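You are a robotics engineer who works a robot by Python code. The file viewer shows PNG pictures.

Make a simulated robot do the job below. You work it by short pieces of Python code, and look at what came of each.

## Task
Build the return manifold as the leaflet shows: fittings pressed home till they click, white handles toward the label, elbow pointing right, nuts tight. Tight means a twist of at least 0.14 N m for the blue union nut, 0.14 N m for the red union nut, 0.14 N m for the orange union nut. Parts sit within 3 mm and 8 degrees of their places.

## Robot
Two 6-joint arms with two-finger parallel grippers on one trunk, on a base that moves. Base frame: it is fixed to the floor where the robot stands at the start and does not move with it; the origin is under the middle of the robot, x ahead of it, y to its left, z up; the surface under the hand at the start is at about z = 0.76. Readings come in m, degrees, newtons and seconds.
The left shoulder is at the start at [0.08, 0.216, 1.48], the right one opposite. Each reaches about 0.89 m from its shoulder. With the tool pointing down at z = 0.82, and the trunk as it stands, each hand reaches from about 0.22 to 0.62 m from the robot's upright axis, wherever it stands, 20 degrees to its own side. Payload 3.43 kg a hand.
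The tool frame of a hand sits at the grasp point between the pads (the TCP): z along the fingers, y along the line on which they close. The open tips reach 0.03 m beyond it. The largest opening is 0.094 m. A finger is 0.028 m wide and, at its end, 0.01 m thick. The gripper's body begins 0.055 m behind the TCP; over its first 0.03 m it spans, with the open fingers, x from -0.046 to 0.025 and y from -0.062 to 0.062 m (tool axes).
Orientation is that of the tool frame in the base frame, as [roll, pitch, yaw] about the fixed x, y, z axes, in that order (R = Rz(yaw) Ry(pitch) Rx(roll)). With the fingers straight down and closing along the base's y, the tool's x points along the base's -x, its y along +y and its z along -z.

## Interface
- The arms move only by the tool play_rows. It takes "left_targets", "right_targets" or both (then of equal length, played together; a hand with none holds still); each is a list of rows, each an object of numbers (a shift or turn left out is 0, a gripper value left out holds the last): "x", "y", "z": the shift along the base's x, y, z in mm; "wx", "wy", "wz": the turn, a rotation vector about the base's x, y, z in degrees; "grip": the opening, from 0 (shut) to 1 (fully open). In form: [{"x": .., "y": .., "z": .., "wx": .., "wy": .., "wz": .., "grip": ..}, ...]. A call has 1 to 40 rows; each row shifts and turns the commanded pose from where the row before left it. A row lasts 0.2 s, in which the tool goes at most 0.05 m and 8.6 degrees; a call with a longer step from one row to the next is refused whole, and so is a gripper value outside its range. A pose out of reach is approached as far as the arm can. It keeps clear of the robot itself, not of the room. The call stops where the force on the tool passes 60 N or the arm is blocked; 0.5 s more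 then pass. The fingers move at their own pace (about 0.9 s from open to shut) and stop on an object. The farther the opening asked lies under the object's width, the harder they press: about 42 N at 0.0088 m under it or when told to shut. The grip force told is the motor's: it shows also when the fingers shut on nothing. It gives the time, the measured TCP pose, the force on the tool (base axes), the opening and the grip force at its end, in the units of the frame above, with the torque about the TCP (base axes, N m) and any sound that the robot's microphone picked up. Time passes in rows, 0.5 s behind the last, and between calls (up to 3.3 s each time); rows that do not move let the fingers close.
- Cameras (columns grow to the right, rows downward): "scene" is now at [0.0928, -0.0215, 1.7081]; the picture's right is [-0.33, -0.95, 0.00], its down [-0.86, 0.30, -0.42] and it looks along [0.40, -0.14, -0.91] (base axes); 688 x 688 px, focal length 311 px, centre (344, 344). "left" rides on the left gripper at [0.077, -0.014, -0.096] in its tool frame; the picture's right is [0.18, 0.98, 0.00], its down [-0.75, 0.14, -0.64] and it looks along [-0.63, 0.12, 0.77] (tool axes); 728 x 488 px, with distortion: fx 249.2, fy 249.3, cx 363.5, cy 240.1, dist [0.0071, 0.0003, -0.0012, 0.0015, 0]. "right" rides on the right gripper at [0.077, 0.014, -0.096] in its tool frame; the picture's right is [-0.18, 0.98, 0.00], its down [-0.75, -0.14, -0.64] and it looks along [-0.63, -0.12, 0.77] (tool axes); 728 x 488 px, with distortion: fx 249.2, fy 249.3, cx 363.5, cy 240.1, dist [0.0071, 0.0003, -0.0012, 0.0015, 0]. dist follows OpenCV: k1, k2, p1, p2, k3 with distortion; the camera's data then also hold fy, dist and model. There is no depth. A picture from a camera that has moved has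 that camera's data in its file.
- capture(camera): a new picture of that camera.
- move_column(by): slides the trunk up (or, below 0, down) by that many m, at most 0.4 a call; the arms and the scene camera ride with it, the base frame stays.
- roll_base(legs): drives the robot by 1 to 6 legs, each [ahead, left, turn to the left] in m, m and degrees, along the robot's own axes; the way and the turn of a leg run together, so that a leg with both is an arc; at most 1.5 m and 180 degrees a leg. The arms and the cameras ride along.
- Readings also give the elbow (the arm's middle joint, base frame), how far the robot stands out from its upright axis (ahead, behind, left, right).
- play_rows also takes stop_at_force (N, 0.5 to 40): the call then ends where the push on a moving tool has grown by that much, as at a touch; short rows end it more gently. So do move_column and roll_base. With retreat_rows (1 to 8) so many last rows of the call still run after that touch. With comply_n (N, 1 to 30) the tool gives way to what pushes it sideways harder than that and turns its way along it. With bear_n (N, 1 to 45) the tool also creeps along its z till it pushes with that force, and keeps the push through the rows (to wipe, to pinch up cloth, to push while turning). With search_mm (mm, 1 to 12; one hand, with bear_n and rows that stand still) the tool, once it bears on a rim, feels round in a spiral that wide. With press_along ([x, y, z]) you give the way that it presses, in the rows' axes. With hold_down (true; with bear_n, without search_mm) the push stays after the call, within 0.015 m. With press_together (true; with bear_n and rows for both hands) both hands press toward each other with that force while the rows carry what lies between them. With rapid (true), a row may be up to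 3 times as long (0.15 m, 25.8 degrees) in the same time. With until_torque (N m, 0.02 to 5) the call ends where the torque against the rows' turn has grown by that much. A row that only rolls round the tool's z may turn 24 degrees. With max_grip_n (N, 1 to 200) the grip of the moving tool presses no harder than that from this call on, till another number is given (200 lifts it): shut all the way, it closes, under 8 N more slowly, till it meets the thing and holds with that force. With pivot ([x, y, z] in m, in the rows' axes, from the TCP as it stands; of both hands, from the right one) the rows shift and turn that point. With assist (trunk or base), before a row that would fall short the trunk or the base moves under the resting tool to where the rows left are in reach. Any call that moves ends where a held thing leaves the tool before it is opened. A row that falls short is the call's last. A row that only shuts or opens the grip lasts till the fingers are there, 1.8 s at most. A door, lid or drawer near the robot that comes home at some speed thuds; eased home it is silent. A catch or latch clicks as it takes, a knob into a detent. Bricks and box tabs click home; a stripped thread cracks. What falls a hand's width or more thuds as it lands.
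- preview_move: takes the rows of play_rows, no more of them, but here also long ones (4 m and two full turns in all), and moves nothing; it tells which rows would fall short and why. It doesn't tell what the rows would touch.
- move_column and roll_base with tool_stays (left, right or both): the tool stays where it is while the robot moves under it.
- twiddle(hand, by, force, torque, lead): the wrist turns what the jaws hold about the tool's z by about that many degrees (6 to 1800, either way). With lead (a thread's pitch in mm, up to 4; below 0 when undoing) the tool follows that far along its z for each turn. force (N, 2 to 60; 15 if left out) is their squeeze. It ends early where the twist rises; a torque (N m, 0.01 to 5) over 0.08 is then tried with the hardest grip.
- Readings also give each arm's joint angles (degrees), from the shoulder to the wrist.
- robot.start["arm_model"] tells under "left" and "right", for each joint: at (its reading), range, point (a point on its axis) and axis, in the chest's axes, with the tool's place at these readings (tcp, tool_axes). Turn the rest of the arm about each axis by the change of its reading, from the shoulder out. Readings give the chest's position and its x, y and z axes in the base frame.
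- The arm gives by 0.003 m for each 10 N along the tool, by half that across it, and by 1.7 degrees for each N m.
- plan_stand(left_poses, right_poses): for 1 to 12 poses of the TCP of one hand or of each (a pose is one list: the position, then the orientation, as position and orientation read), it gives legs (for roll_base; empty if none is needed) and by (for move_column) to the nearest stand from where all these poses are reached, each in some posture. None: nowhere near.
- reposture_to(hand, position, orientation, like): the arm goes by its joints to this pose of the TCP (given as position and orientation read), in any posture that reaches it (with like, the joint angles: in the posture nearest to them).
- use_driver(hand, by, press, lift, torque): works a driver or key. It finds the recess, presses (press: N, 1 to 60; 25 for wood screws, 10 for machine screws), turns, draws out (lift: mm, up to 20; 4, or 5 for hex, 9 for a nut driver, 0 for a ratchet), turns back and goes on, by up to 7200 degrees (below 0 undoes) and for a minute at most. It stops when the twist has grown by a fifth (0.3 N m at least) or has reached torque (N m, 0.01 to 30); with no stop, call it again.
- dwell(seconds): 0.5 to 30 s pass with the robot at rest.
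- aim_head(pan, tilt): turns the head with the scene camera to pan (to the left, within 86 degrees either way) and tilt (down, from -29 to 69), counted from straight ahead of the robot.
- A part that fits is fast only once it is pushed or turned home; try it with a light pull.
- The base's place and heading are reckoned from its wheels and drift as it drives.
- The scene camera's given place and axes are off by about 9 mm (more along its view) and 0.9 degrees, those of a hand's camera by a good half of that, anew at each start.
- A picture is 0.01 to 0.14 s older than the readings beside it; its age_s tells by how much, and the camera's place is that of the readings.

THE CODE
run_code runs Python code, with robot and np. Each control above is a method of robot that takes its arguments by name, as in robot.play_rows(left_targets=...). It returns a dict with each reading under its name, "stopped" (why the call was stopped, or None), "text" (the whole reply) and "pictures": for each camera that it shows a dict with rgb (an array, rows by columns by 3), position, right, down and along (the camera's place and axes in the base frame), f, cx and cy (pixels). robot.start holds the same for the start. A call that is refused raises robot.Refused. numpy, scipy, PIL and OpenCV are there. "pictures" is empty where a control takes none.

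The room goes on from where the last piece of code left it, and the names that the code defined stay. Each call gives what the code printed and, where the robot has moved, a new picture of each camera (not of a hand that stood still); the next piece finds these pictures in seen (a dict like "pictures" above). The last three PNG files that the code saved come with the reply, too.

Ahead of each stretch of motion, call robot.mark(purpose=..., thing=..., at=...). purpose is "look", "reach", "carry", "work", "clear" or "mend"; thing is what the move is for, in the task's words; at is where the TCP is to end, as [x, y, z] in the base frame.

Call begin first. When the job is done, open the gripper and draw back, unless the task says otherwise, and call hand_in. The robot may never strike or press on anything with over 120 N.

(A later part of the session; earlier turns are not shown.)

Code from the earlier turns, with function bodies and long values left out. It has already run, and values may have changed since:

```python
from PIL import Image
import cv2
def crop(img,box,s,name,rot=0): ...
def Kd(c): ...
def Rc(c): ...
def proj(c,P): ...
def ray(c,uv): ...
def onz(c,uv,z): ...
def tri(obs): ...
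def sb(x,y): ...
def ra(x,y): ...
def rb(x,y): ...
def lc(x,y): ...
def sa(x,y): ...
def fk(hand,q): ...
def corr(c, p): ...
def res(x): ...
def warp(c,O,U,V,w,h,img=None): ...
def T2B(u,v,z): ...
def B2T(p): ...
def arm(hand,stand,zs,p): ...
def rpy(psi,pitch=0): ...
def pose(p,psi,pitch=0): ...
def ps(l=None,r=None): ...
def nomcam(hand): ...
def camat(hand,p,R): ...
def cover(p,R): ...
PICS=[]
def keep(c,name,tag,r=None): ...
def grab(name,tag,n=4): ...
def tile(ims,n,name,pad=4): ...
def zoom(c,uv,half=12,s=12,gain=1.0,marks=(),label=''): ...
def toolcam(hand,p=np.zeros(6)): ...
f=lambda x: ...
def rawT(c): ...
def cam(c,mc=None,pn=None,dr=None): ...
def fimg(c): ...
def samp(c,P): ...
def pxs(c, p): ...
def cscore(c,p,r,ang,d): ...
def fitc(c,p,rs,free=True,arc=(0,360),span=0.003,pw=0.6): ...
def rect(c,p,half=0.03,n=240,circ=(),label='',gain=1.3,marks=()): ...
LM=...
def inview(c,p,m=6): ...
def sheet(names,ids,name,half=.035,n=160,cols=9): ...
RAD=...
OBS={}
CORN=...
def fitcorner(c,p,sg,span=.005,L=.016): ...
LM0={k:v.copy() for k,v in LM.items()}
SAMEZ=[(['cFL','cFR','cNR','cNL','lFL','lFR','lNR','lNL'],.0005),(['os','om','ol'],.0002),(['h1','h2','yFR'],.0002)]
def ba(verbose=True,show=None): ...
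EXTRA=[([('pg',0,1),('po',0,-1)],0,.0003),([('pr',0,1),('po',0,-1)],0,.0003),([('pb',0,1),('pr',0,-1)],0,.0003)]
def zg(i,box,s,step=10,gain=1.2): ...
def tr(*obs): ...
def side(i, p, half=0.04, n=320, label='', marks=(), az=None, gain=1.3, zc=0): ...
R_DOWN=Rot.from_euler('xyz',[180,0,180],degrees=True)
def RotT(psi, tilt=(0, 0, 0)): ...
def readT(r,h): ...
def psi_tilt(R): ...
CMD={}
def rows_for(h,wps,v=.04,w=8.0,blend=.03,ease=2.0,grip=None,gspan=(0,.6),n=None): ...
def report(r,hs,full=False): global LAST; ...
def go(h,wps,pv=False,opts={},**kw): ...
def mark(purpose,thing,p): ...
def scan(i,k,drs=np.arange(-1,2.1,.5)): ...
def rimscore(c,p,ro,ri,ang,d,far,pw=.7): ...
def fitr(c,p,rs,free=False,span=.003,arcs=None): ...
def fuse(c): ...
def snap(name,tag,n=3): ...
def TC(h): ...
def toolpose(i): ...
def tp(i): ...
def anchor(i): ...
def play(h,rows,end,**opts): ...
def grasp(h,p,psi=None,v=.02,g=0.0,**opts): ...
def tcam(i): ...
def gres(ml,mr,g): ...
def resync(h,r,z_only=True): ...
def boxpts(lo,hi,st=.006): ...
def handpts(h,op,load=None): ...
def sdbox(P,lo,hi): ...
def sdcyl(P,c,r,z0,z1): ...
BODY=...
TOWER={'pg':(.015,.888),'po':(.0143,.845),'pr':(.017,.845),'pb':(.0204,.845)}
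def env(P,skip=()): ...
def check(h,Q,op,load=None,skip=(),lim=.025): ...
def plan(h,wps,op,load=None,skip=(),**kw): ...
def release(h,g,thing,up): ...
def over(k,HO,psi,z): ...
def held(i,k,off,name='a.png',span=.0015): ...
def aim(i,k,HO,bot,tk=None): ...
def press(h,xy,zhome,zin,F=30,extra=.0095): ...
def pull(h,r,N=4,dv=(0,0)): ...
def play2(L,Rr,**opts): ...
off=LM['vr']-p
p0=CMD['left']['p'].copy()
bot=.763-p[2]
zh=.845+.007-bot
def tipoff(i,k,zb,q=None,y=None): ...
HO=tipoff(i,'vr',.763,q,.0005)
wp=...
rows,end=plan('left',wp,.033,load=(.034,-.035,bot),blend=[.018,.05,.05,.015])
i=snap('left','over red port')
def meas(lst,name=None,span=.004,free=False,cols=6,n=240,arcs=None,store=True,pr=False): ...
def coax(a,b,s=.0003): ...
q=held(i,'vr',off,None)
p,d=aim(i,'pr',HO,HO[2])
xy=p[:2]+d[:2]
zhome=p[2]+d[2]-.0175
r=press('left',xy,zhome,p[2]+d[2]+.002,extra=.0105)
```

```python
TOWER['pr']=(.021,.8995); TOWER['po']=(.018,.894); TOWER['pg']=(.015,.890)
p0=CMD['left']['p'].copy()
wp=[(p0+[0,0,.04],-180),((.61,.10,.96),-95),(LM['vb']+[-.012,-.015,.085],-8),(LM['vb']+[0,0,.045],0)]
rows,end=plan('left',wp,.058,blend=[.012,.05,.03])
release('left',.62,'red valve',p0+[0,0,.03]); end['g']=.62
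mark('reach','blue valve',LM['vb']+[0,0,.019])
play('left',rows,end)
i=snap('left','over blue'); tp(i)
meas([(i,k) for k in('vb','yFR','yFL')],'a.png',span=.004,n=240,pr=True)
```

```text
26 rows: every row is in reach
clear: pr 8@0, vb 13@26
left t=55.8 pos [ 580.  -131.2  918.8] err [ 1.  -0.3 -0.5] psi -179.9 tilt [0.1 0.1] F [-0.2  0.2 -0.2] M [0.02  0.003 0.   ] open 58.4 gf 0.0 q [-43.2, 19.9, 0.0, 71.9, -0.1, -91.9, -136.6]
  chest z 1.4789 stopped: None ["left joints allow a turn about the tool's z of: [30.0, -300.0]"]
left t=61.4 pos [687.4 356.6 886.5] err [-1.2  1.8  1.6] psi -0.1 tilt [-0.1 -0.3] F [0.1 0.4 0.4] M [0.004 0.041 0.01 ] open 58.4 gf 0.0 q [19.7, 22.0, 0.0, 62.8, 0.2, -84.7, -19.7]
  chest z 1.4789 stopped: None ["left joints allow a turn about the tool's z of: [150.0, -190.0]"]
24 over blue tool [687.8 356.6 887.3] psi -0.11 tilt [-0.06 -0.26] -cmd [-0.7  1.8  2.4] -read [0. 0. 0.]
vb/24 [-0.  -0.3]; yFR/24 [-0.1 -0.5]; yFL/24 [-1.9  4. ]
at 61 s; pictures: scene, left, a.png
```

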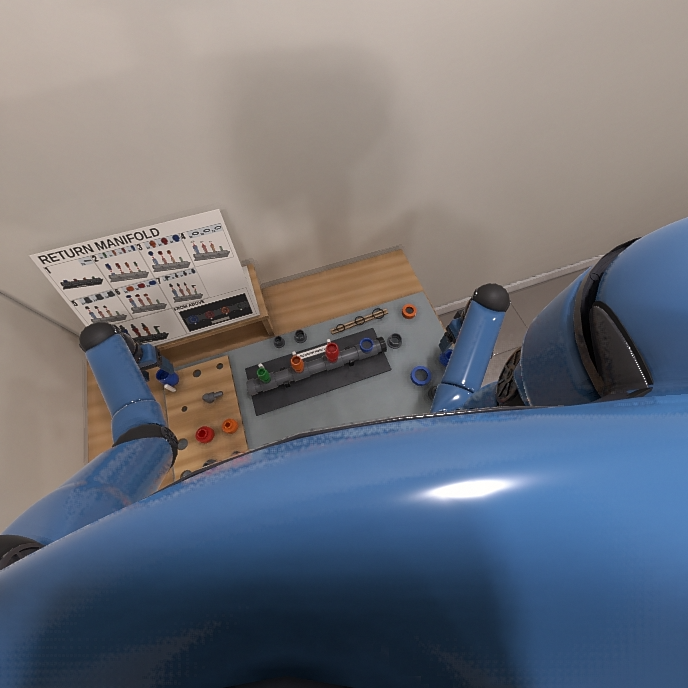

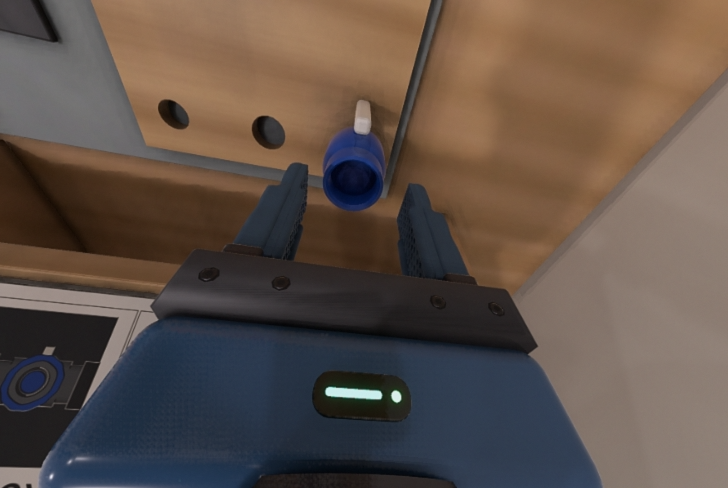

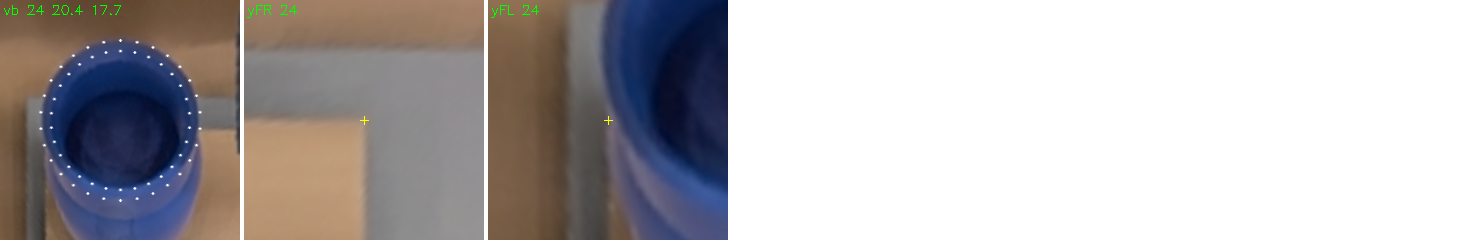

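```python
del OBS[24,'yFL']
for k,src,r_ in(('h3','vo',.0105),('h4','vr',.013)): LM[k]=np.r_[LM[src][:2],.7766]; LM0[k]=LM[k].copy(); RAD[k]=np.array([r_]); SAMEZ[2][0].append(k)
meas([(20,'h3'),(22,'h3'),(24,'h3'),(24,'h4')],'b.png',span=.002,free=True,pr=True)
ba(show=['vb','h3','h4']); tp(24); anchor(24)
rows,end=plan('left',[(LM['vb']+[0,0,.018],0)],.058,v=.02,ease=1.5)
grasp('left',LM['vb']+[0,0,.018])
i=snap('left','blue gripped')
meas([(i,k) for k in('h3','h4','yFR')],None,span=.002,free=True,pr=True)
ba(False); p=tp(i); off=LM['vb']-p; q=held(i,'vb',off)
HO=tipoff(i,'vb',.763,q,.0005); anchor(i)
p0=CMD['left']['p'].copy(); del BODY['vb']
bot=HO[2]; zh=.845+.007-bot; print(bot,zh)
wp=[(p0+[0,0,.04],0),((.672,.28,.965),-18),((.62,-.02,1.025),-100),((.595,-.17,1.025),-150),(over('pb',HO,-180,zh+.045)+[.0,0,0],-175),(over('pb',HO,-180,zh),-180)]
rows,end=plan('left',wp,.04,load=(.038,-.035,bot),blend=[.018,.06,.08,.04,.025])
```

```text
h3/20 [0.2 0.1]; h3/22 [0.1 0. ]; h3/24 [-0.  -0.4]; h4/24 [ 0.2 -0.5]
chi2 89 / 421 drift [ 2.05  1.99 -0.21]
left [-0.42  0.12 -0.18  4.51  3.43 -4.73] [0.06 0.05 0.03 0.17 0.88 1.02]
right [-0.08 -0.18 -0.08 -3.48 -3.14 -1.35] [0.07 0.05 0.04 0.19 0.87 1.02]
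scene [-0.98  0.31  0.19  5.99  2.48 -0.94] [0.19 0.16 0.08 2.79 3.26 1.68]
vb [688.5 354.7 839.9] [0.4 0.4 1.4]
h3 [688.9 210.6 776.6] [0.4 0.3 1.4]
h4 [688.8 282.6 776.6] [0.4 0.4 1.4] | 
bad []
24 over blue tool [688.  356.9 887.2] psi -0.09 tilt [-0.05 -0.27] -cmd [-0.6  2.1  2.3] -read [ 0.1  0.3 -0.1]
3 rows: every row is in reach
clear: vb 4@1.5, leaflet 20@3, ledge 20@3
left t=63.6 pos [688.3 352.8 855.5] err [-0.3 -1.9 -2.4] psi -0.2 tilt [-0.  -0.3] F [-0.5  0.5  1.1] M [-0.023  0.017  0.01 ] open 41.8 gf 42.6 q [19.2, 23.5, 0.0, 54.7, 0.0, -78.0, -19.3]
  chest z 1.4789 stopped: None ["left joints allow a turn about the tool's z of: [150.0, -190.0]"]
h3/25 [ 0.8 -1.3]; h4/25 [ 0.8 -1. ]; yFR/25 [ 0.9 -1.4]
25 blue gripped tool [688.5 353.4 856. ] psi -0.21 tilt [ 0.02 -0.27] -cmd [-0.  -1.3 -1.9] -read [-0.4  0.6 -0.5]
held vb map [  0.04   1.18 -16.06] far edge [  0.24   1.18 -16.06]
top [ -0.04   1.17 -16.06] tip [ -0.27   0.5  -93.01]
-0.09301421862557512 0.9450142186255751
26 rows: every row is in reach
clear: tray -14@0, table 0@0, ledge 18@0, pb 18@26, leaflet 19@0, pr 21@22, legs 21@0, pg 22@11
at 64 s; pictures: scene, left, b.png, a.png
```

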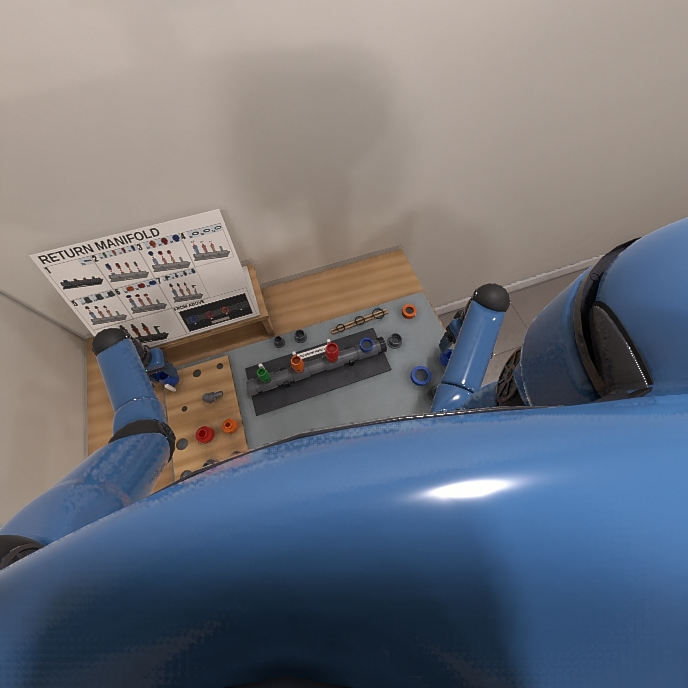

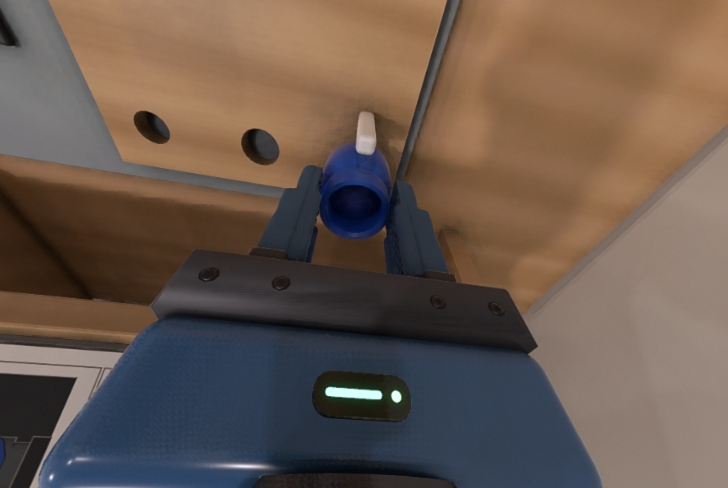

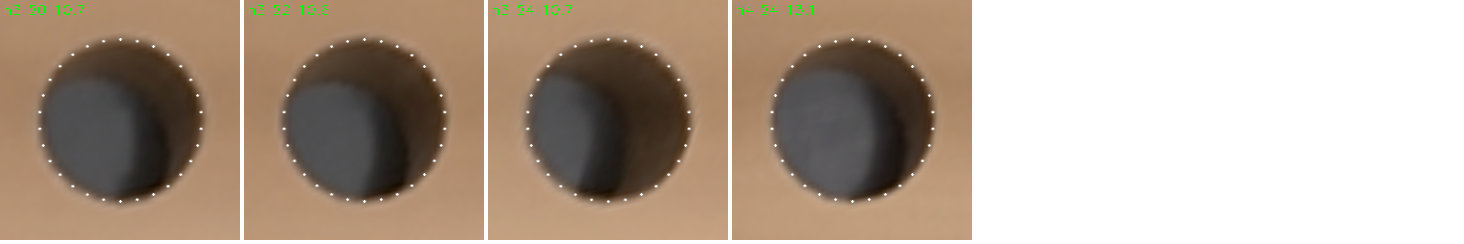

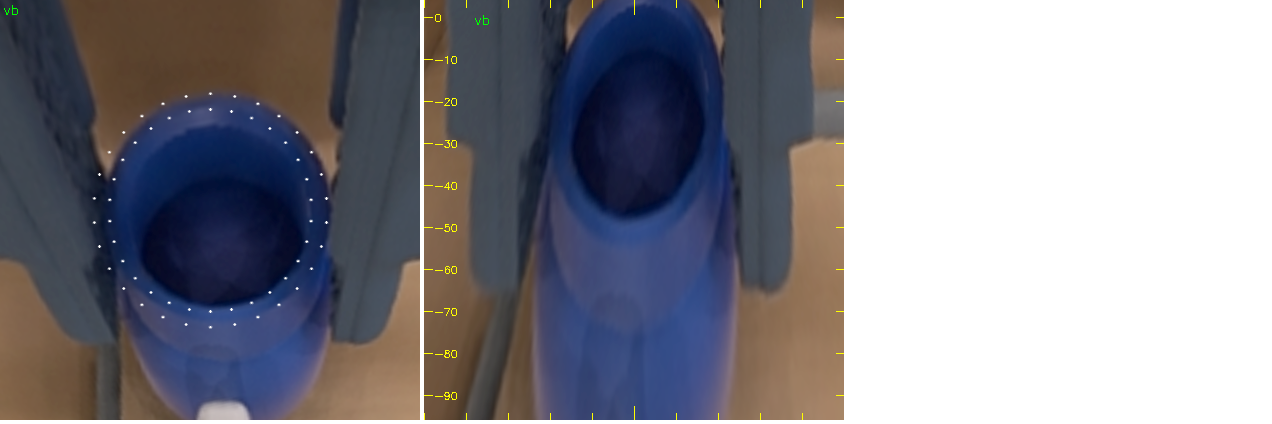

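```python
def anchor(i,g=.4):
    h=PICS[i]['name']; p,R=toolpose(i); d=(p-PICS[i]['cmd']['p'])*g; CMD[h]['p']=CMD[h]['p']+d; PICS[i]['cmd']['p']=PICS[i]['cmd']['p']+d
CMD['left']['p']=CMD['left']['p']+np.array([.2,-.35,-.6])/1000
p0=CMD['left']['p'].copy(); wp[0]=(p0+[0,0,.04],0)
rows,end,Q=rows_for('left',wp,blend=[.018,.06,.08,.04,.025])
mark('carry','blue valve',over('pb',HO,-180,zh-.025))
ig=i
play('left',rows,end)
i=snap('left','over blue port'); tp(i)
for k,src,z in(('wr','pr',.8995),('wb','pb',.9063)): LM[k]=np.r_[LM[src][:2],z]; LM0[k]=LM[k].copy(); RAD[k]=RAD[src].copy(); coax(k,src)
meas([(i,k) for k in('wr','wo','lFL','lFR','lNL','lNR','nb','nr','ub','bb','no','tl','ol','om')],'a.png',span=.003,n=180,cols=8,pr=True)
tile([zg(j,(310,95,410,250),5) for j in(ig,i)],2,'b.png')
```

```text
left t=69.2 pos [ 579.4 -240.6  945.7] err [0.1 0.5 0.7] psi 179.8 tilt [-0.  -0.1] F [ 0.  -0.1 -0.6] M [-0.013  0.018  0.02 ] open 41.8 gf 41.5 q [-51.4, 36.0, 0.0, 50.3, -0.1, -86.2, -128.8]
  chest z 1.4789 stopped: None ["left joints allow a turn about the tool's z of: [40.0, -300.0]"]
26 over blue port tool [ 579.2 -240.8  945.8] psi 179.74 tilt [-0.05 -0.06] -cmd [-0.1  0.4  0.8] -read [-0. -0.  0.]
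wr/26 [-0.7  0.2]; lFR/26 [-0.8  0.8]; lNL/26 [-0.8  0.1]; lNR/26 [-0.8  0.9]; nb/26 [0.  0.4]; nr/26 [0.2 0.7]; ub/26 [-0.1  0.6]; bb/26 [-3.8 -2.6]; no/26 [-0.   0.7]; tl/26 [0.8 1.1]
at 69 s; pictures: scene, left, a.png, b.png
```

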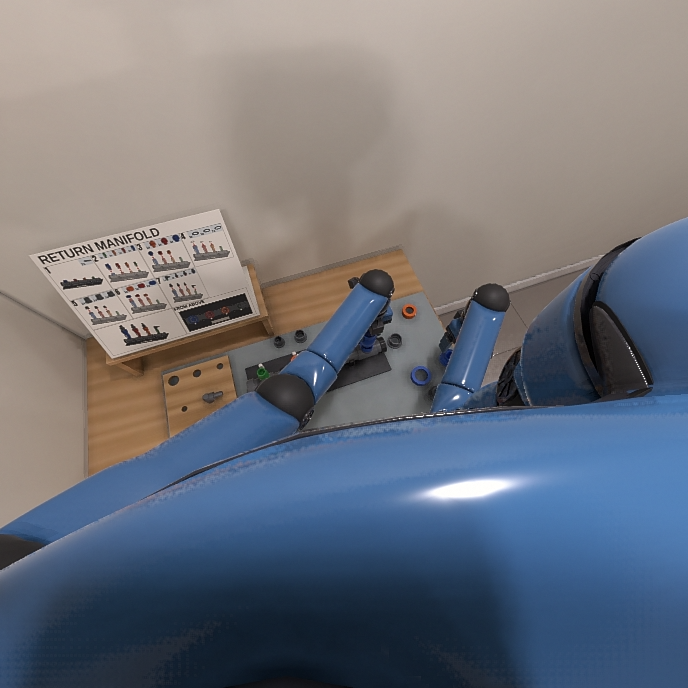

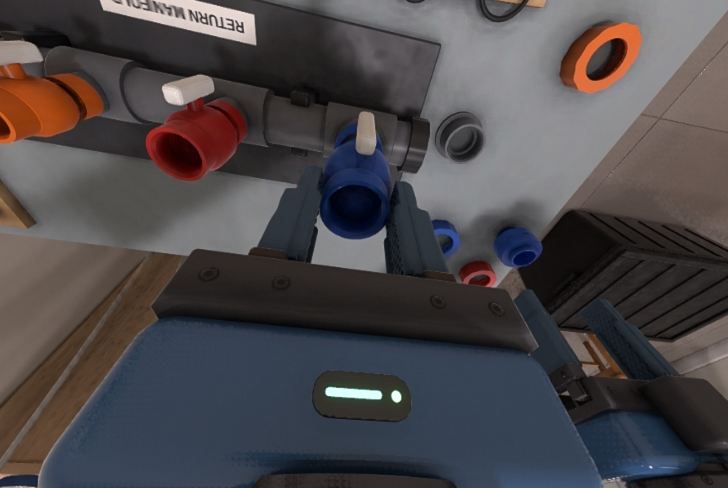

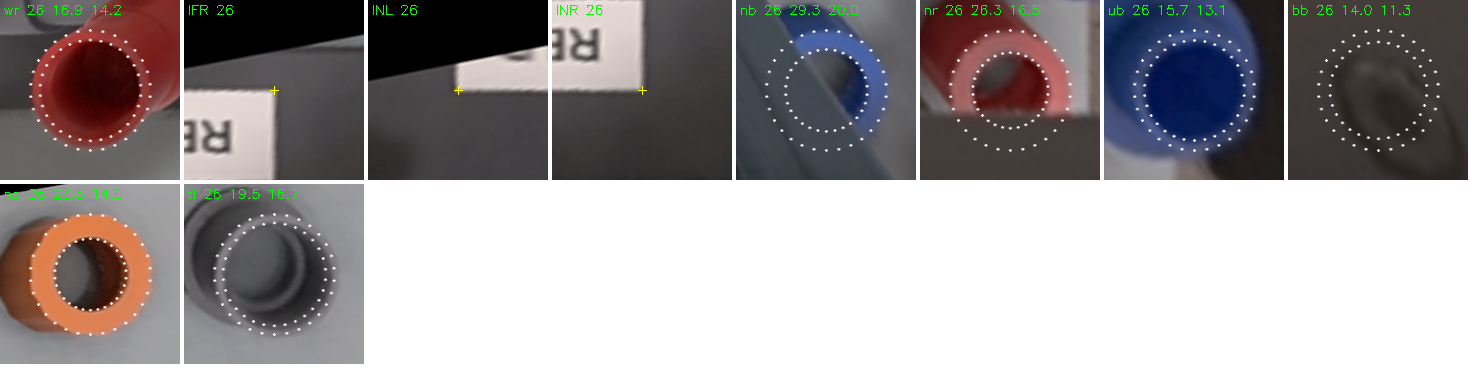

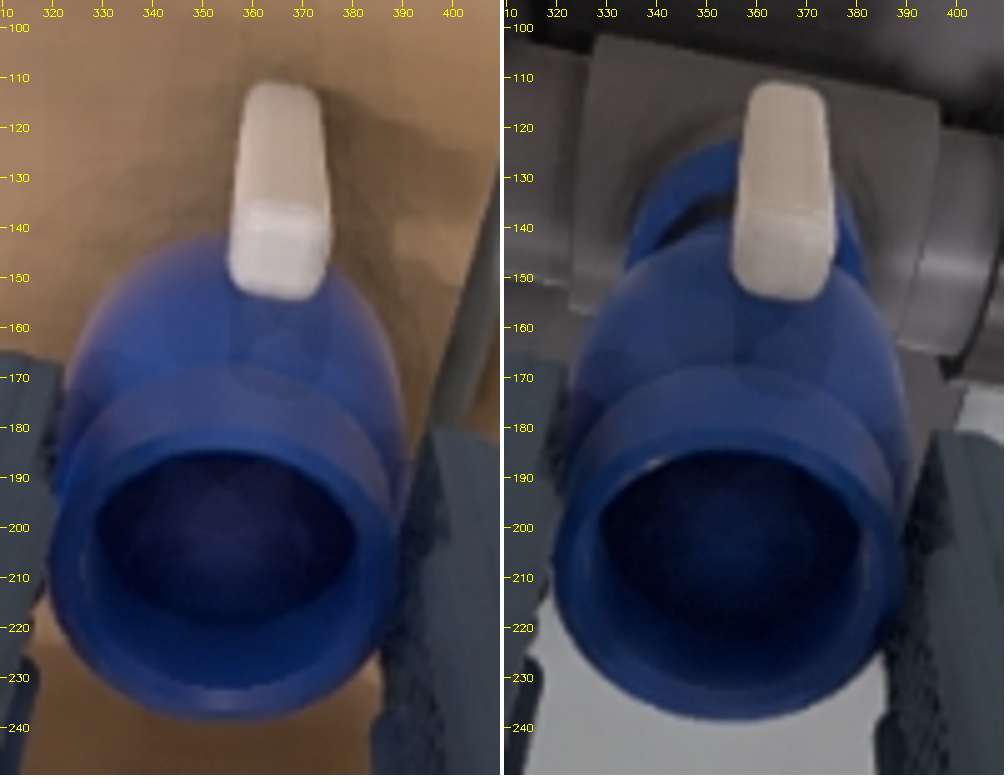

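```python
for k in('nb','nr','bb'): del OBS[i,k]
ba(show=['wr','pb','tl','no']); tp(i); anchor(i)
p,d=aim(i,'pb',HO,HO[2]); xy=p[:2]+d[:2]; zhome=p[2]+d[2]-.016
mark('work','blue valve',np.r_[xy,zhome])
r=press('left',xy,zhome,p[2]+d[2]+.002,extra=.0105)
if r.get('heard'): r2=pull('left',r)
```

```text
chi2 98 / 443 drift [ 2.13  2.08 -0.21]
left [-0.43  0.1  -0.17  4.56  3.33 -4.74] [0.05 0.05 0.03 0.17 0.86 1.01]
right [-0.09 -0.18 -0.08 -3.49 -3.23 -1.36] [0.07 0.05 0.04 0.19 0.86 1.01]
scene [-0.97  0.32  0.2   5.77  2.67 -0.67] [0.19 0.16 0.08 2.78 3.26 1.65]
wr [ 579.2 -131.3  899.3] [0.3 0.4 1.4]
pb [ 579.5 -241.5  845. ] [0.3 0.4 1.3]
tl [ 587.8 -349.3  790.1] [0.4 0.5 1.5]
no [ 673.1 -438.5  784.4] [0.5 0.6 1.4] | 
bad []
26 over blue port tool [ 579.6 -241.2  946. ] psi 179.68 tilt [-0.05 -0.07] -cmd [ 0.4 -0.1  1. ] -read [ 0.4 -0.4  0.2]
tip to target [-0.53  0.3  -8.04]
left t=71.1 pos [ 581.5 -241.9  920.9] err [ 2.4 -1.   9.4] psi 179.8 tilt [ 0.1 -0.4] F [ 0.7  5.4 25.2] M [ 0.283  0.065 -0.02 ] open 41.9 gf 41.4 q [-51.5, 38.6, 0.0, 40.8, -0.4, -79.5, -128.6]
  chest z 1.4789 stopped: None ["left joints allow a turn about the tool's z of: [40.0, -300.0]", 'heard: snap']
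left t=72.2 pos [ 581.5 -241.8  920.9] err [ 2.4 -0.9 -2.9] psi 179.8 tilt [-0.  -0.4] F [ 4.8 -3.1 -4.9] M [ 0.031 -0.198  0.   ] open 41.9 gf 42.0 q [-51.5, 37.1, 0.0, 44.1, -0.4, -81.0, -128.5]
  chest z 1.4798 stopped: None ["left joints allow a turn about the tool's z of: [40.0, -300.0]"]
at 72 s; pictures: scene, left
```

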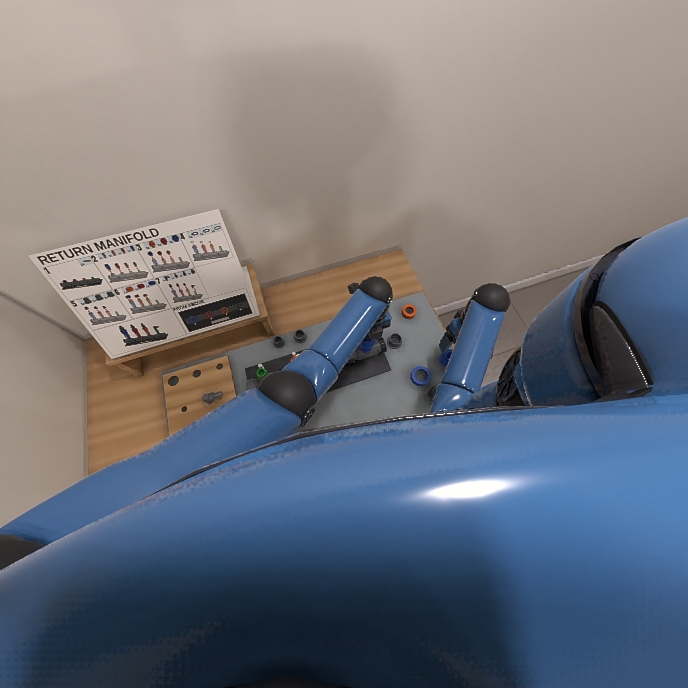

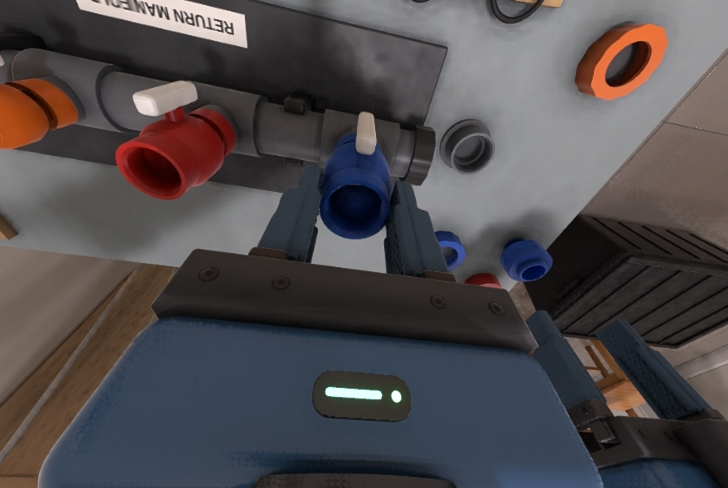

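```python
def prof(i,k,rings,half=.04,n=360,p=None):
    c=cam(i) if not isinstance(i,dict) else i; p=LM[k] if p is None else p
    uv=proj(c,p+[0,0,-.012])[0]; sc=n/2/(half*c['f']/((p-c['position'])@c['along'])); j,ii=np.meshgrid(np.arange(n),np.arange(n))
    im=cv2.remap(c['rgb'],(uv[0]+(j-n/2)/sc).astype(np.float32),(uv[1]+(ii-n/2)/sc).astype(np.float32),cv2.INTER_CUBIC); im=np.clip(255*(im/255.)**(1/1.4),0,255).astype(np.uint8).copy()
    a=np.radians(np.arange(0,360,12))
    for m,(r,dz) in enumerate(rings):
        for q in proj(c,p+np.c_[r/1000*np.cos(a),r/1000*np.sin(a),0*a+dz/1000]): cv2.circle(im,tuple(int(round(x*8)) for x in (q-uv)*sc+n/2),8,[(255,255,255),(255,255,0),(0,255,255),(0,255,0),(255,0,255)][m%5],-1,cv2.LINE_AA,3)
    cv2.putText(im,f'{k} {c["id"]}',(3,14),0,.45,(0,255,0),1); return im
tile([prof(i,'uo',[(9.6,0),(9.6,-7),(18.5,-7),(18.5,-31)]) for i in(10,13,19,1)]+[prof(i,'ur',[(12.2,0),(12.2,-7),(21,-7),(21,-31)]) for i in(10,13,19,2)]+[prof(i,'ub',[(15.7,0),(15.7,-7),(24.5,-7),(24.5,-31)]) for i in(1,4,21,26)],4,'a.png')
```

```text
at 72 s; pictures: a.png
```

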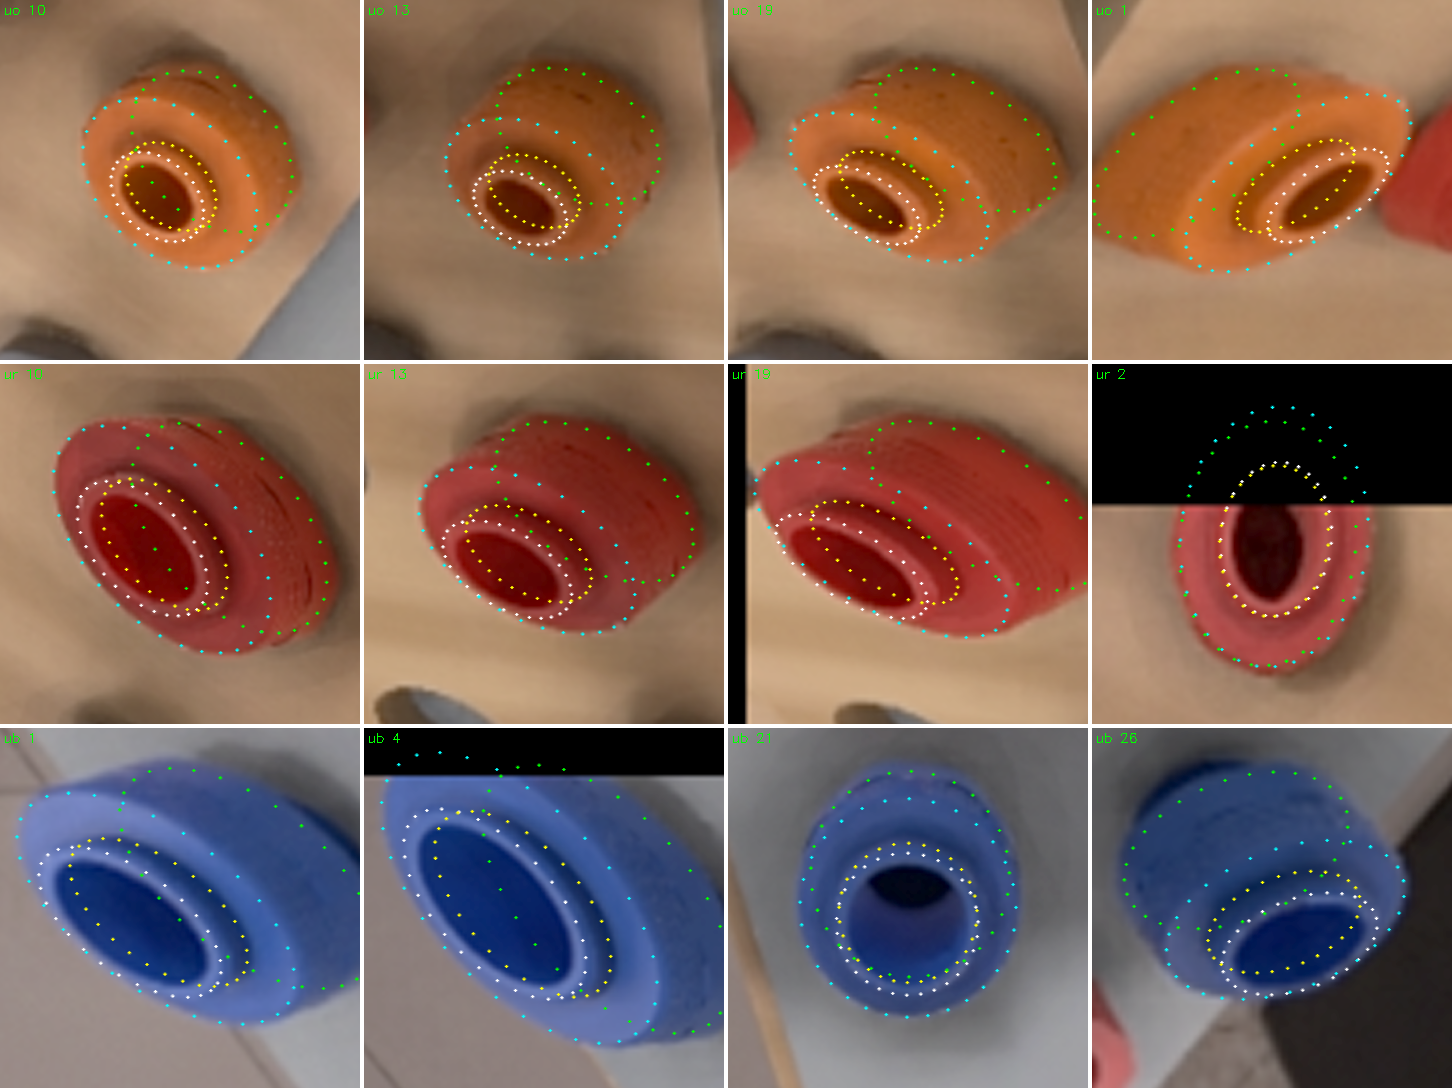

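```python
TOWER['pb']=(.025,.9063)
p0=CMD['left']['p'].copy()
wp=[(p0+[0,0,.04],-180),((.53,-.02,.975),-95),(LM['uo']+[.004,-.02,.10],-8),(LM['uo']+[0,0,.045],0)]
rows,end=plan('left',wp,.056,blend=[.012,.06,.04])
release('left',.6,'blue valve',p0+[0,0,.03]); end['g']=.6
mark('reach','orange union',LM['uo']+[0,0,.007])
play('left',rows,end)
i=snap('left','over orange union'); tp(i)
meas([(i,k) for k in('uo','ur','h1','wg','wo','h3','h4')],'a.png',span=.003,n=200,cols=7,pr=True)
```

```text
26 rows: every row is in reach
clear: pb 2@0, uo 15@26, ur 17@26
left t=73.4 pos [ 579.6 -240.1  922.5] err [ 0.5  0.8 -1.3] psi 179.8 tilt [ 0.1 -0.4] F [ 1.   0.1 -0.2] M [-0.003  0.02   0.05 ] open 56.8 gf 0.1 q [-51.6, 37.3, 0.0, 43.8, -0.4, -80.9, -128.5]
  chest z 1.4787 stopped: None ["left joints allow a turn about the tool's z of: [40.0, -300.0]"]
left t=79.1 pos [486.9 209.9 857. ] err [-2.  -0.9 -1.1] psi -0.5 tilt [-0.2  0. ] F [-0.7  0.3 -0.5] M [ 0.015 -0.028 -0.02 ] open 56.8 gf 0.0 q [3.7, -15.3, 0.0, 101.3, 0.2, -85.9, -4.0]
  chest z 1.4797 stopped: None ["left joints allow a turn about the tool's z of: [160.0, -170.0]"]
27 over orange union tool [486.7 209.9 856.9] psi -0.44 tilt [-0.22 -0.09] -cmd [-2.1 -0.9 -1.1] -read [0. 0. 0.]
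uo/27 [-0.1 -1.2]; ur/27 [-0.5 -0.7]; h1/27 [-0.6 -0.7]; wg/27 [ 0.5 -1.9]; h3/27 [ 3.8 -0.5]; h4/27 [4.7 0.7]
at 79 s; pictures: scene, left, a.png
```

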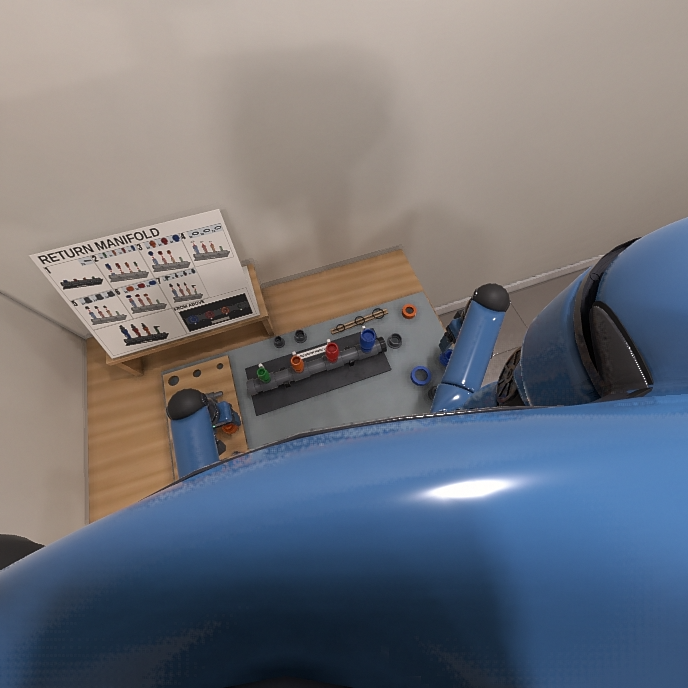

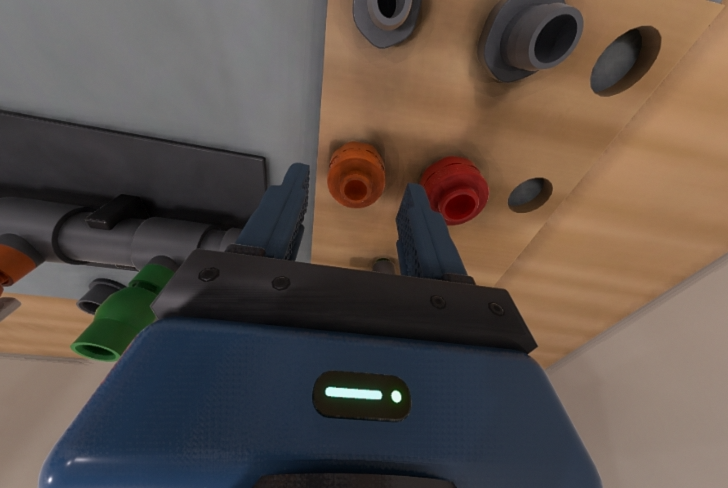

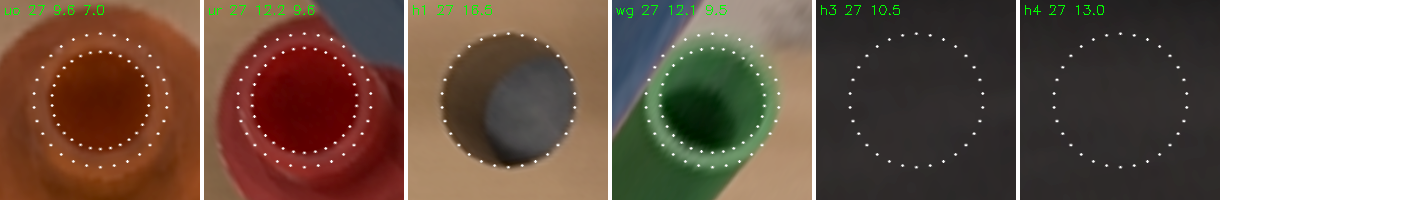

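```python
for k in('h3','h4'): del OBS[27,k]
OBS[27,'wg']['sg']=.6
def gmask(i):
    c=PICS[i]
    if c['name']=='scene': return np.zeros((688,688),np.uint8)
    if 'mask' in c: return c['mask']
    t=tcam(i); m=np.zeros((488,728),np.uint8); op=c['open']; B=[((-.026,-.047,.052),(.046,.047,.08)),((-.03,-.052,.075),(.046,.052,.14))]
    for s in(1,-1): B+=[((-.0155,s*op/2,-.033),(.0115,s*(op/2+.0105),.055)),((-.019,s*(op/2),-.012),(.017,s*(op/2+.016),.06))]
    for lo,hi in B:
        P=np.array([[x,y,z] for x in(lo[0],hi[0]) for y in(lo[1],hi[1]) for z in(lo[2],hi[2])]); uv=np.clip(proj(t,P),-3000,3000)
        cv2.fillConvexPoly(m,cv2.convexHull(uv.astype(np.int32)),1)
    m[420:,:]=np.maximum(m[420:,:],m[419:420,:]); c['mask']=m; return m
def visfrac(i,k):
    c=cam(i); p=LM[k]
    if not inview(c,p): return 0
    a=np.radians(np.arange(0,360,15)); r=max(RAD[k]) if k in RAD else .012; uv=proj(c,p+np.c_[r*np.cos(a),r*np.sin(a),0*a]).round().astype(int); m=gmask(i)
    ok=(uv[:,0]>=0)&(uv[:,0]<m.shape[1])&(uv[:,1]>=0)&(uv[:,1]<m.shape[0]); ok[ok]=m[uv[ok,1],uv[ok,0]]==0; return ok.mean()
def auto(i,ks,name='a.png',thr=.8,**kw):
    l=[(i,k) for k in ks if visfrac(i,k)>=thr]; kw.setdefault('span',.003); meas(l,name,n=180,cols=8,pr=True,**kw)
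auto(27,['br','bo','h2'],'b.png',thr=.5)
ba(show=['uo','ur','br','bo','wo']); tp(27); anchor(27)
rows,end=plan('left',[(LM['uo']+[0,0,.0075],0)],.056,v=.02,ease=1.5)
im=PICS[27]['rgb'].copy(); im[gmask(27)>0]//=2; Image.fromarray(im).save('c.png')
```

```text
chi2 102 / 451 drift [ 2.07  1.96 -0.2 ]
left [-0.42  0.1  -0.17  4.58  3.36 -4.62] [0.05 0.04 0.03 0.16 0.86 1.01]
right [-0.08 -0.18 -0.08 -3.52 -3.18 -1.26] [0.07 0.05 0.04 0.18 0.85 1.01]
scene [-0.97  0.28  0.19  6.43  2.64 -0.48] [0.19 0.16 0.08 2.75 3.24 1.63]
uo [488.9 210.5 813.3] [0.3 0.3 1.3]
ur [488.9 282.7 813.2] [0.3 0.4 1.3] | br [399.3 282.3 819.2] [0.8 0.6 1.5] | bo [399.3 210.6 819. ] [1.  0.4 1.6]
wo [579.1 -26.2 893.9] [0.3 0.4 1.4] | 
bad [(2, 'cFL', [-0.9, -0.2])]
27 over orange union tool [487.2 210.7 856.7] psi -0.43 tilt [-0.2  -0.09] -cmd [-1.7 -0.2 -1.4] -read [ 0.4  0.8 -0.3]
4 rows: every row is in reach
clear: ur 2@3.5, uo 8@1.5, tray 12@4
at 79 s; pictures: scene, c.png
```

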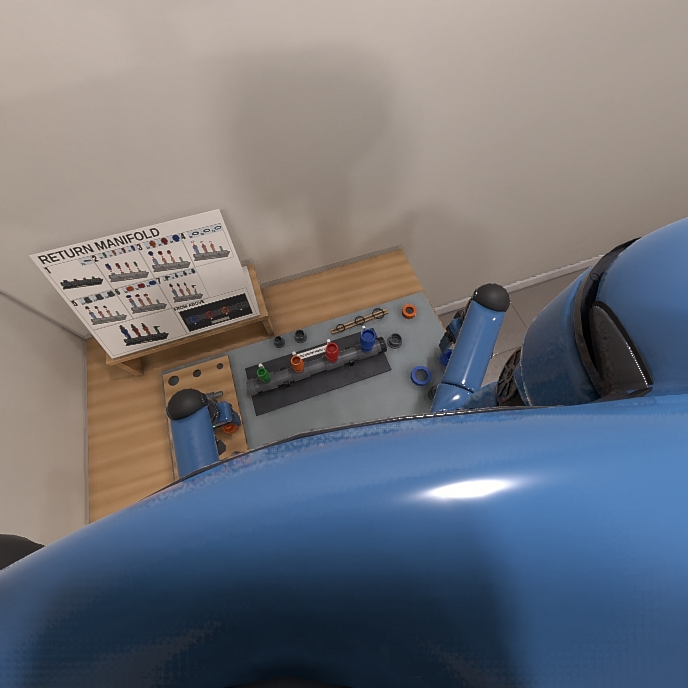

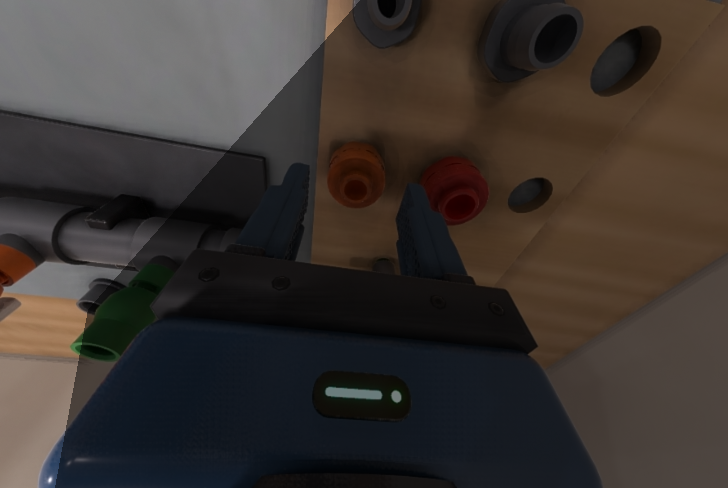

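```python
BODYPOLY={'left':[(38,488),(43,460),(157,318),(149,305),(194,246),(509,286),(540,346),(590,430),(604,488)],'right':[(127,488),(165,408),(186,386),(175,378),(210,312),(541,275),(590,347),(586,362),(620,392),(680,488)]}
def gmask(i):
    c=PICS[i]
    if c['name']=='scene': return np.zeros((688,688),np.uint8)
    t=tcam(i); m=np.zeros((488,728),np.uint8); op=c['open']; B=[]; cv2.fillPoly(m,[np.array(BODYPOLY[c['name']])],1)
    for s in(1,-1): B+=[((-.0155,s*op/2,-.033),(.0115,s*(op/2+.0105),.055)),((-.018,s*(op/2),-.012),(.016,s*(op/2+.017),.055))]
    for lo,hi in B:
        P=np.array([[x,y,z] for x in(lo[0],hi[0]) for y in(lo[1],hi[1]) for z in(lo[2],hi[2])]); cv2.fillConvexPoly(m,cv2.convexHull(proj(t,P).astype(np.int32)),1)
    return m
auto(27,['br','bo','h2'],'b.png',thr=.5); ba(False)
def grasp(h,p,psi=None,v=.02,g=0.0,pre=None,**opts):
    rows,end,Q=rows_for(h,[(p,psi)],v=v,ease=1.5,grip=pre); end['g']=g
    return play(h,rows+[{},{'grip':g}],end,**opts)
grasp('left',LM['uo']+[0,0,.0075],psi=.3,pre=.54)
i=snap('left','orange union gripped')
auto(i,['ur','h1','h2','br','bo'],'c.png',thr=.7)
ba(False); p=tp(i); off=LM['uo']-p
def heldfit(i,k,off,name='a.png',rings=()):
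    c=tcam(i); q,rs,s_=fitr(c,off,RAD[k],False,.0015); print('held',k,'map',(np.array(off)*1000).round(2),'fit',(q*1000).round(2))
    if name: tile([rect(c,q,.03,420,[(q,r) for r in RAD[k]],k),prof(c,k,rings,.035,420,q)],3,name)
    return q
q=heldfit(i,'uo',off,rings=[(9.6,0),(18.5,-7),(19.7,-31)])
```

```text
br/27 [ 0.2 -0.1]; h2/27 [-0.7  0.4]
left t=81.2 pos [489.5 210.6 820.1] err [ 0.6  0.1 -0.7] psi 0.0 tilt [-0.  -0.2] F [-1.   0.8 -0.5] M [ 0.01   0.002 -0.02 ] open 39.8 gf 41.8 q [3.5, -13.6, 0.0, 93.2, 0.1, -79.6, -3.4]
  chest z 1.4797 stopped: None ["left joints allow a turn about the tool's z of: [170.0, -170.0]"]
ur/28 [-0.1  0.3]; h1/28 [-0.   0.2]; h2/28 [ 0.1 -0. ]; br/28 [-0.4 -0. ]
28 orange union gripped tool [489.2 210.3 820.4] psi 0.07 tilt [-0.06 -0.12] -cmd [ 0.3 -0.2 -0.4] -read [ 0.2 -0.  -0.1]
held uo map [-0.32  0.23 -7.14] fit [-0.05  0.15 -7.14]
at 81 s; pictures: scene, left, b.png, c.png, a.png
```

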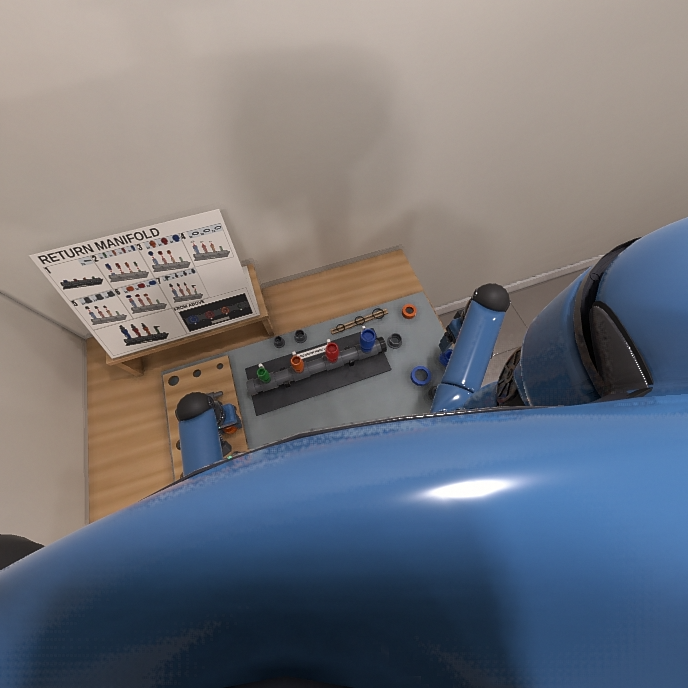

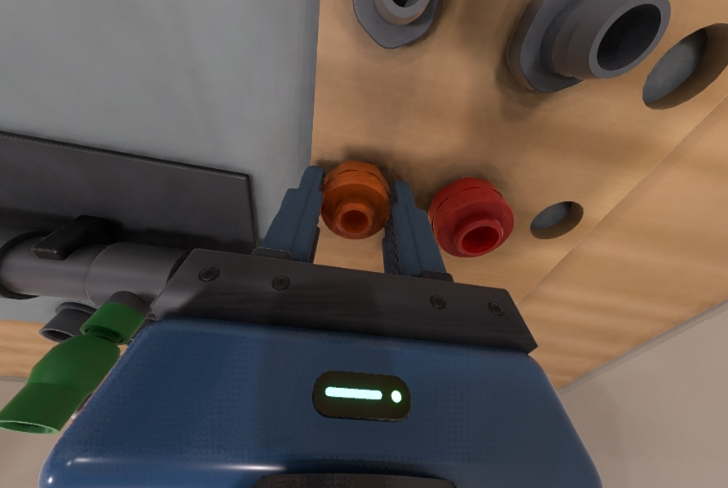

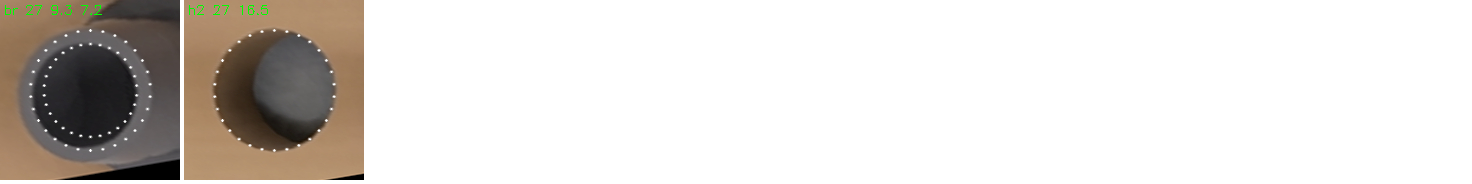

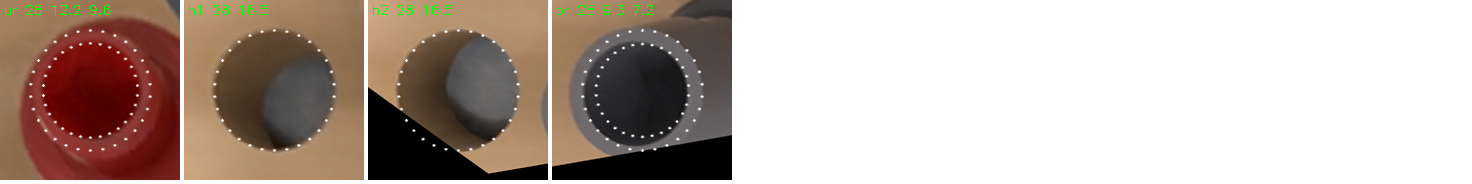

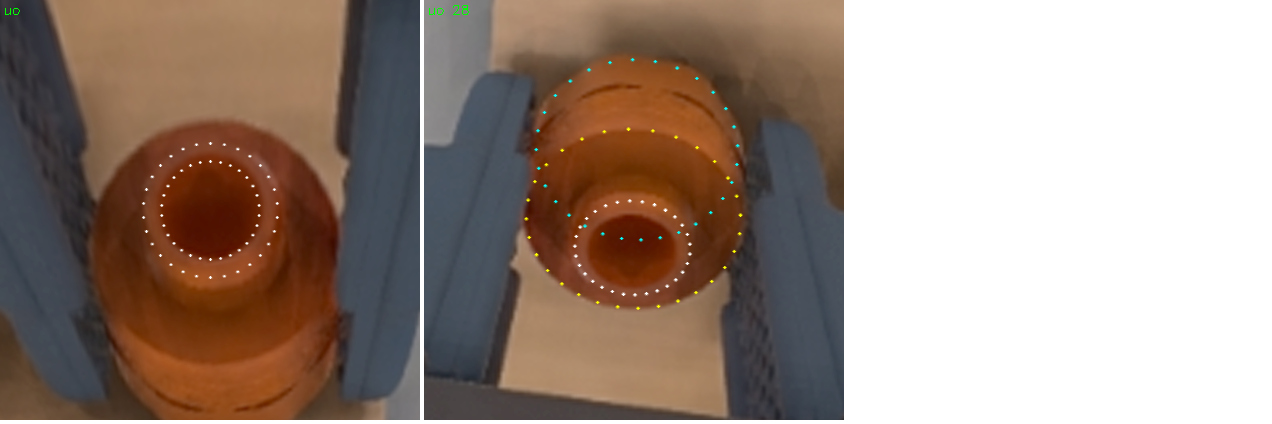

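```python
RAD['br']=np.array([.0103,.0081]); RAD['bo']=np.array([.0077,.0055])
meas([(j,k) for (j,k) in OBS if k in('br','bo') and PICS[j]['name']!='scene'],'b.png',span=.002,pr=True); ba(False)
HO=tipoff(i,'uo',.763,q,.0002); anchor(i); ig=i
p0=CMD['left']['p'].copy(); del BODY['uo']
zh=LM['wo'][2]+.007-HO[2]
wp=[(p0+[0,0,.045],0),((.505,.13,.95),0),(over('wo',HO,0,zh+.022)+[-.01,.015,0],0),(over('wo',HO,0,zh),0)]
rows,end=plan('left',wp,.04,load=(.021,-.014,HO[2]),blend=[.02,.05,.02])
mark('carry','orange union',over('wo',HO,0,zh-.025))
play('left',rows,end)
i=snap('left','over orange valve'); tp(i)
auto(i,['wg','wr','wb','lFL','lFR','lNL','lNR','ts','tm','os','om','ol','ur','h3','h4','yFR'])
```

```text
br/10 [-0.9  0.7]; bo/10 [-1.1  0.2]; br/13 [-0.6  0.8]; br/27 [-0.7  0.9]; br/28 [-0.6  1. ]
top [-0.24  0.43 -7.24] tip [ -0.27   0.2  -57.54]
11 rows: every row is in reach
clear: tray -13@0, table 0@0, po 7@11, ur 10@0, pg 19@7
left t=83.7 pos [579.7 -24.6 957.1] err [ 0.3  1.7 -1.3] psi 0.0 tilt [ 0.1 -0.1] F [ 1.1  0.3 -1.2] M [ 0.003 -0.02  -0.01 ] open 39.8 gf 42.3 q [-32.3, 9.1, 0.0, 93.9, 0.0, -102.9, 32.6]
  chest z 1.4797 stopped: None ["left joints allow a turn about the tool's z of: [200.0, -140.0]"]
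29 over orange valve tool [580.1 -25.4 958.3] psi 0.06 tilt [ 0.03 -0.07] -cmd [ 0.7  0.9 -0.1] -read [ 0.  0. -0.]
wg/29 [0.1 0.6]; wr/29 [-0.2  0.3]; lFL/29 [-1.1 -1. ]; lFR/29 [ 0.2 -0. ]; lNL/29 [-4.2 -0.4]; lNR/29 [-0.1 -0.1]; ts/29 [1.8 3.5]; os/29 [ 0.1 -0.1]; om/29 [-0.1  0. ]; ol/29 [-0.4 -0. ]; h3/29 [0.6 0.5]; h4/29 [0.8 0.9]; yFR/29 [0.4 0.2]
at 84 s; pictures: scene, left, b.png, a.png
```

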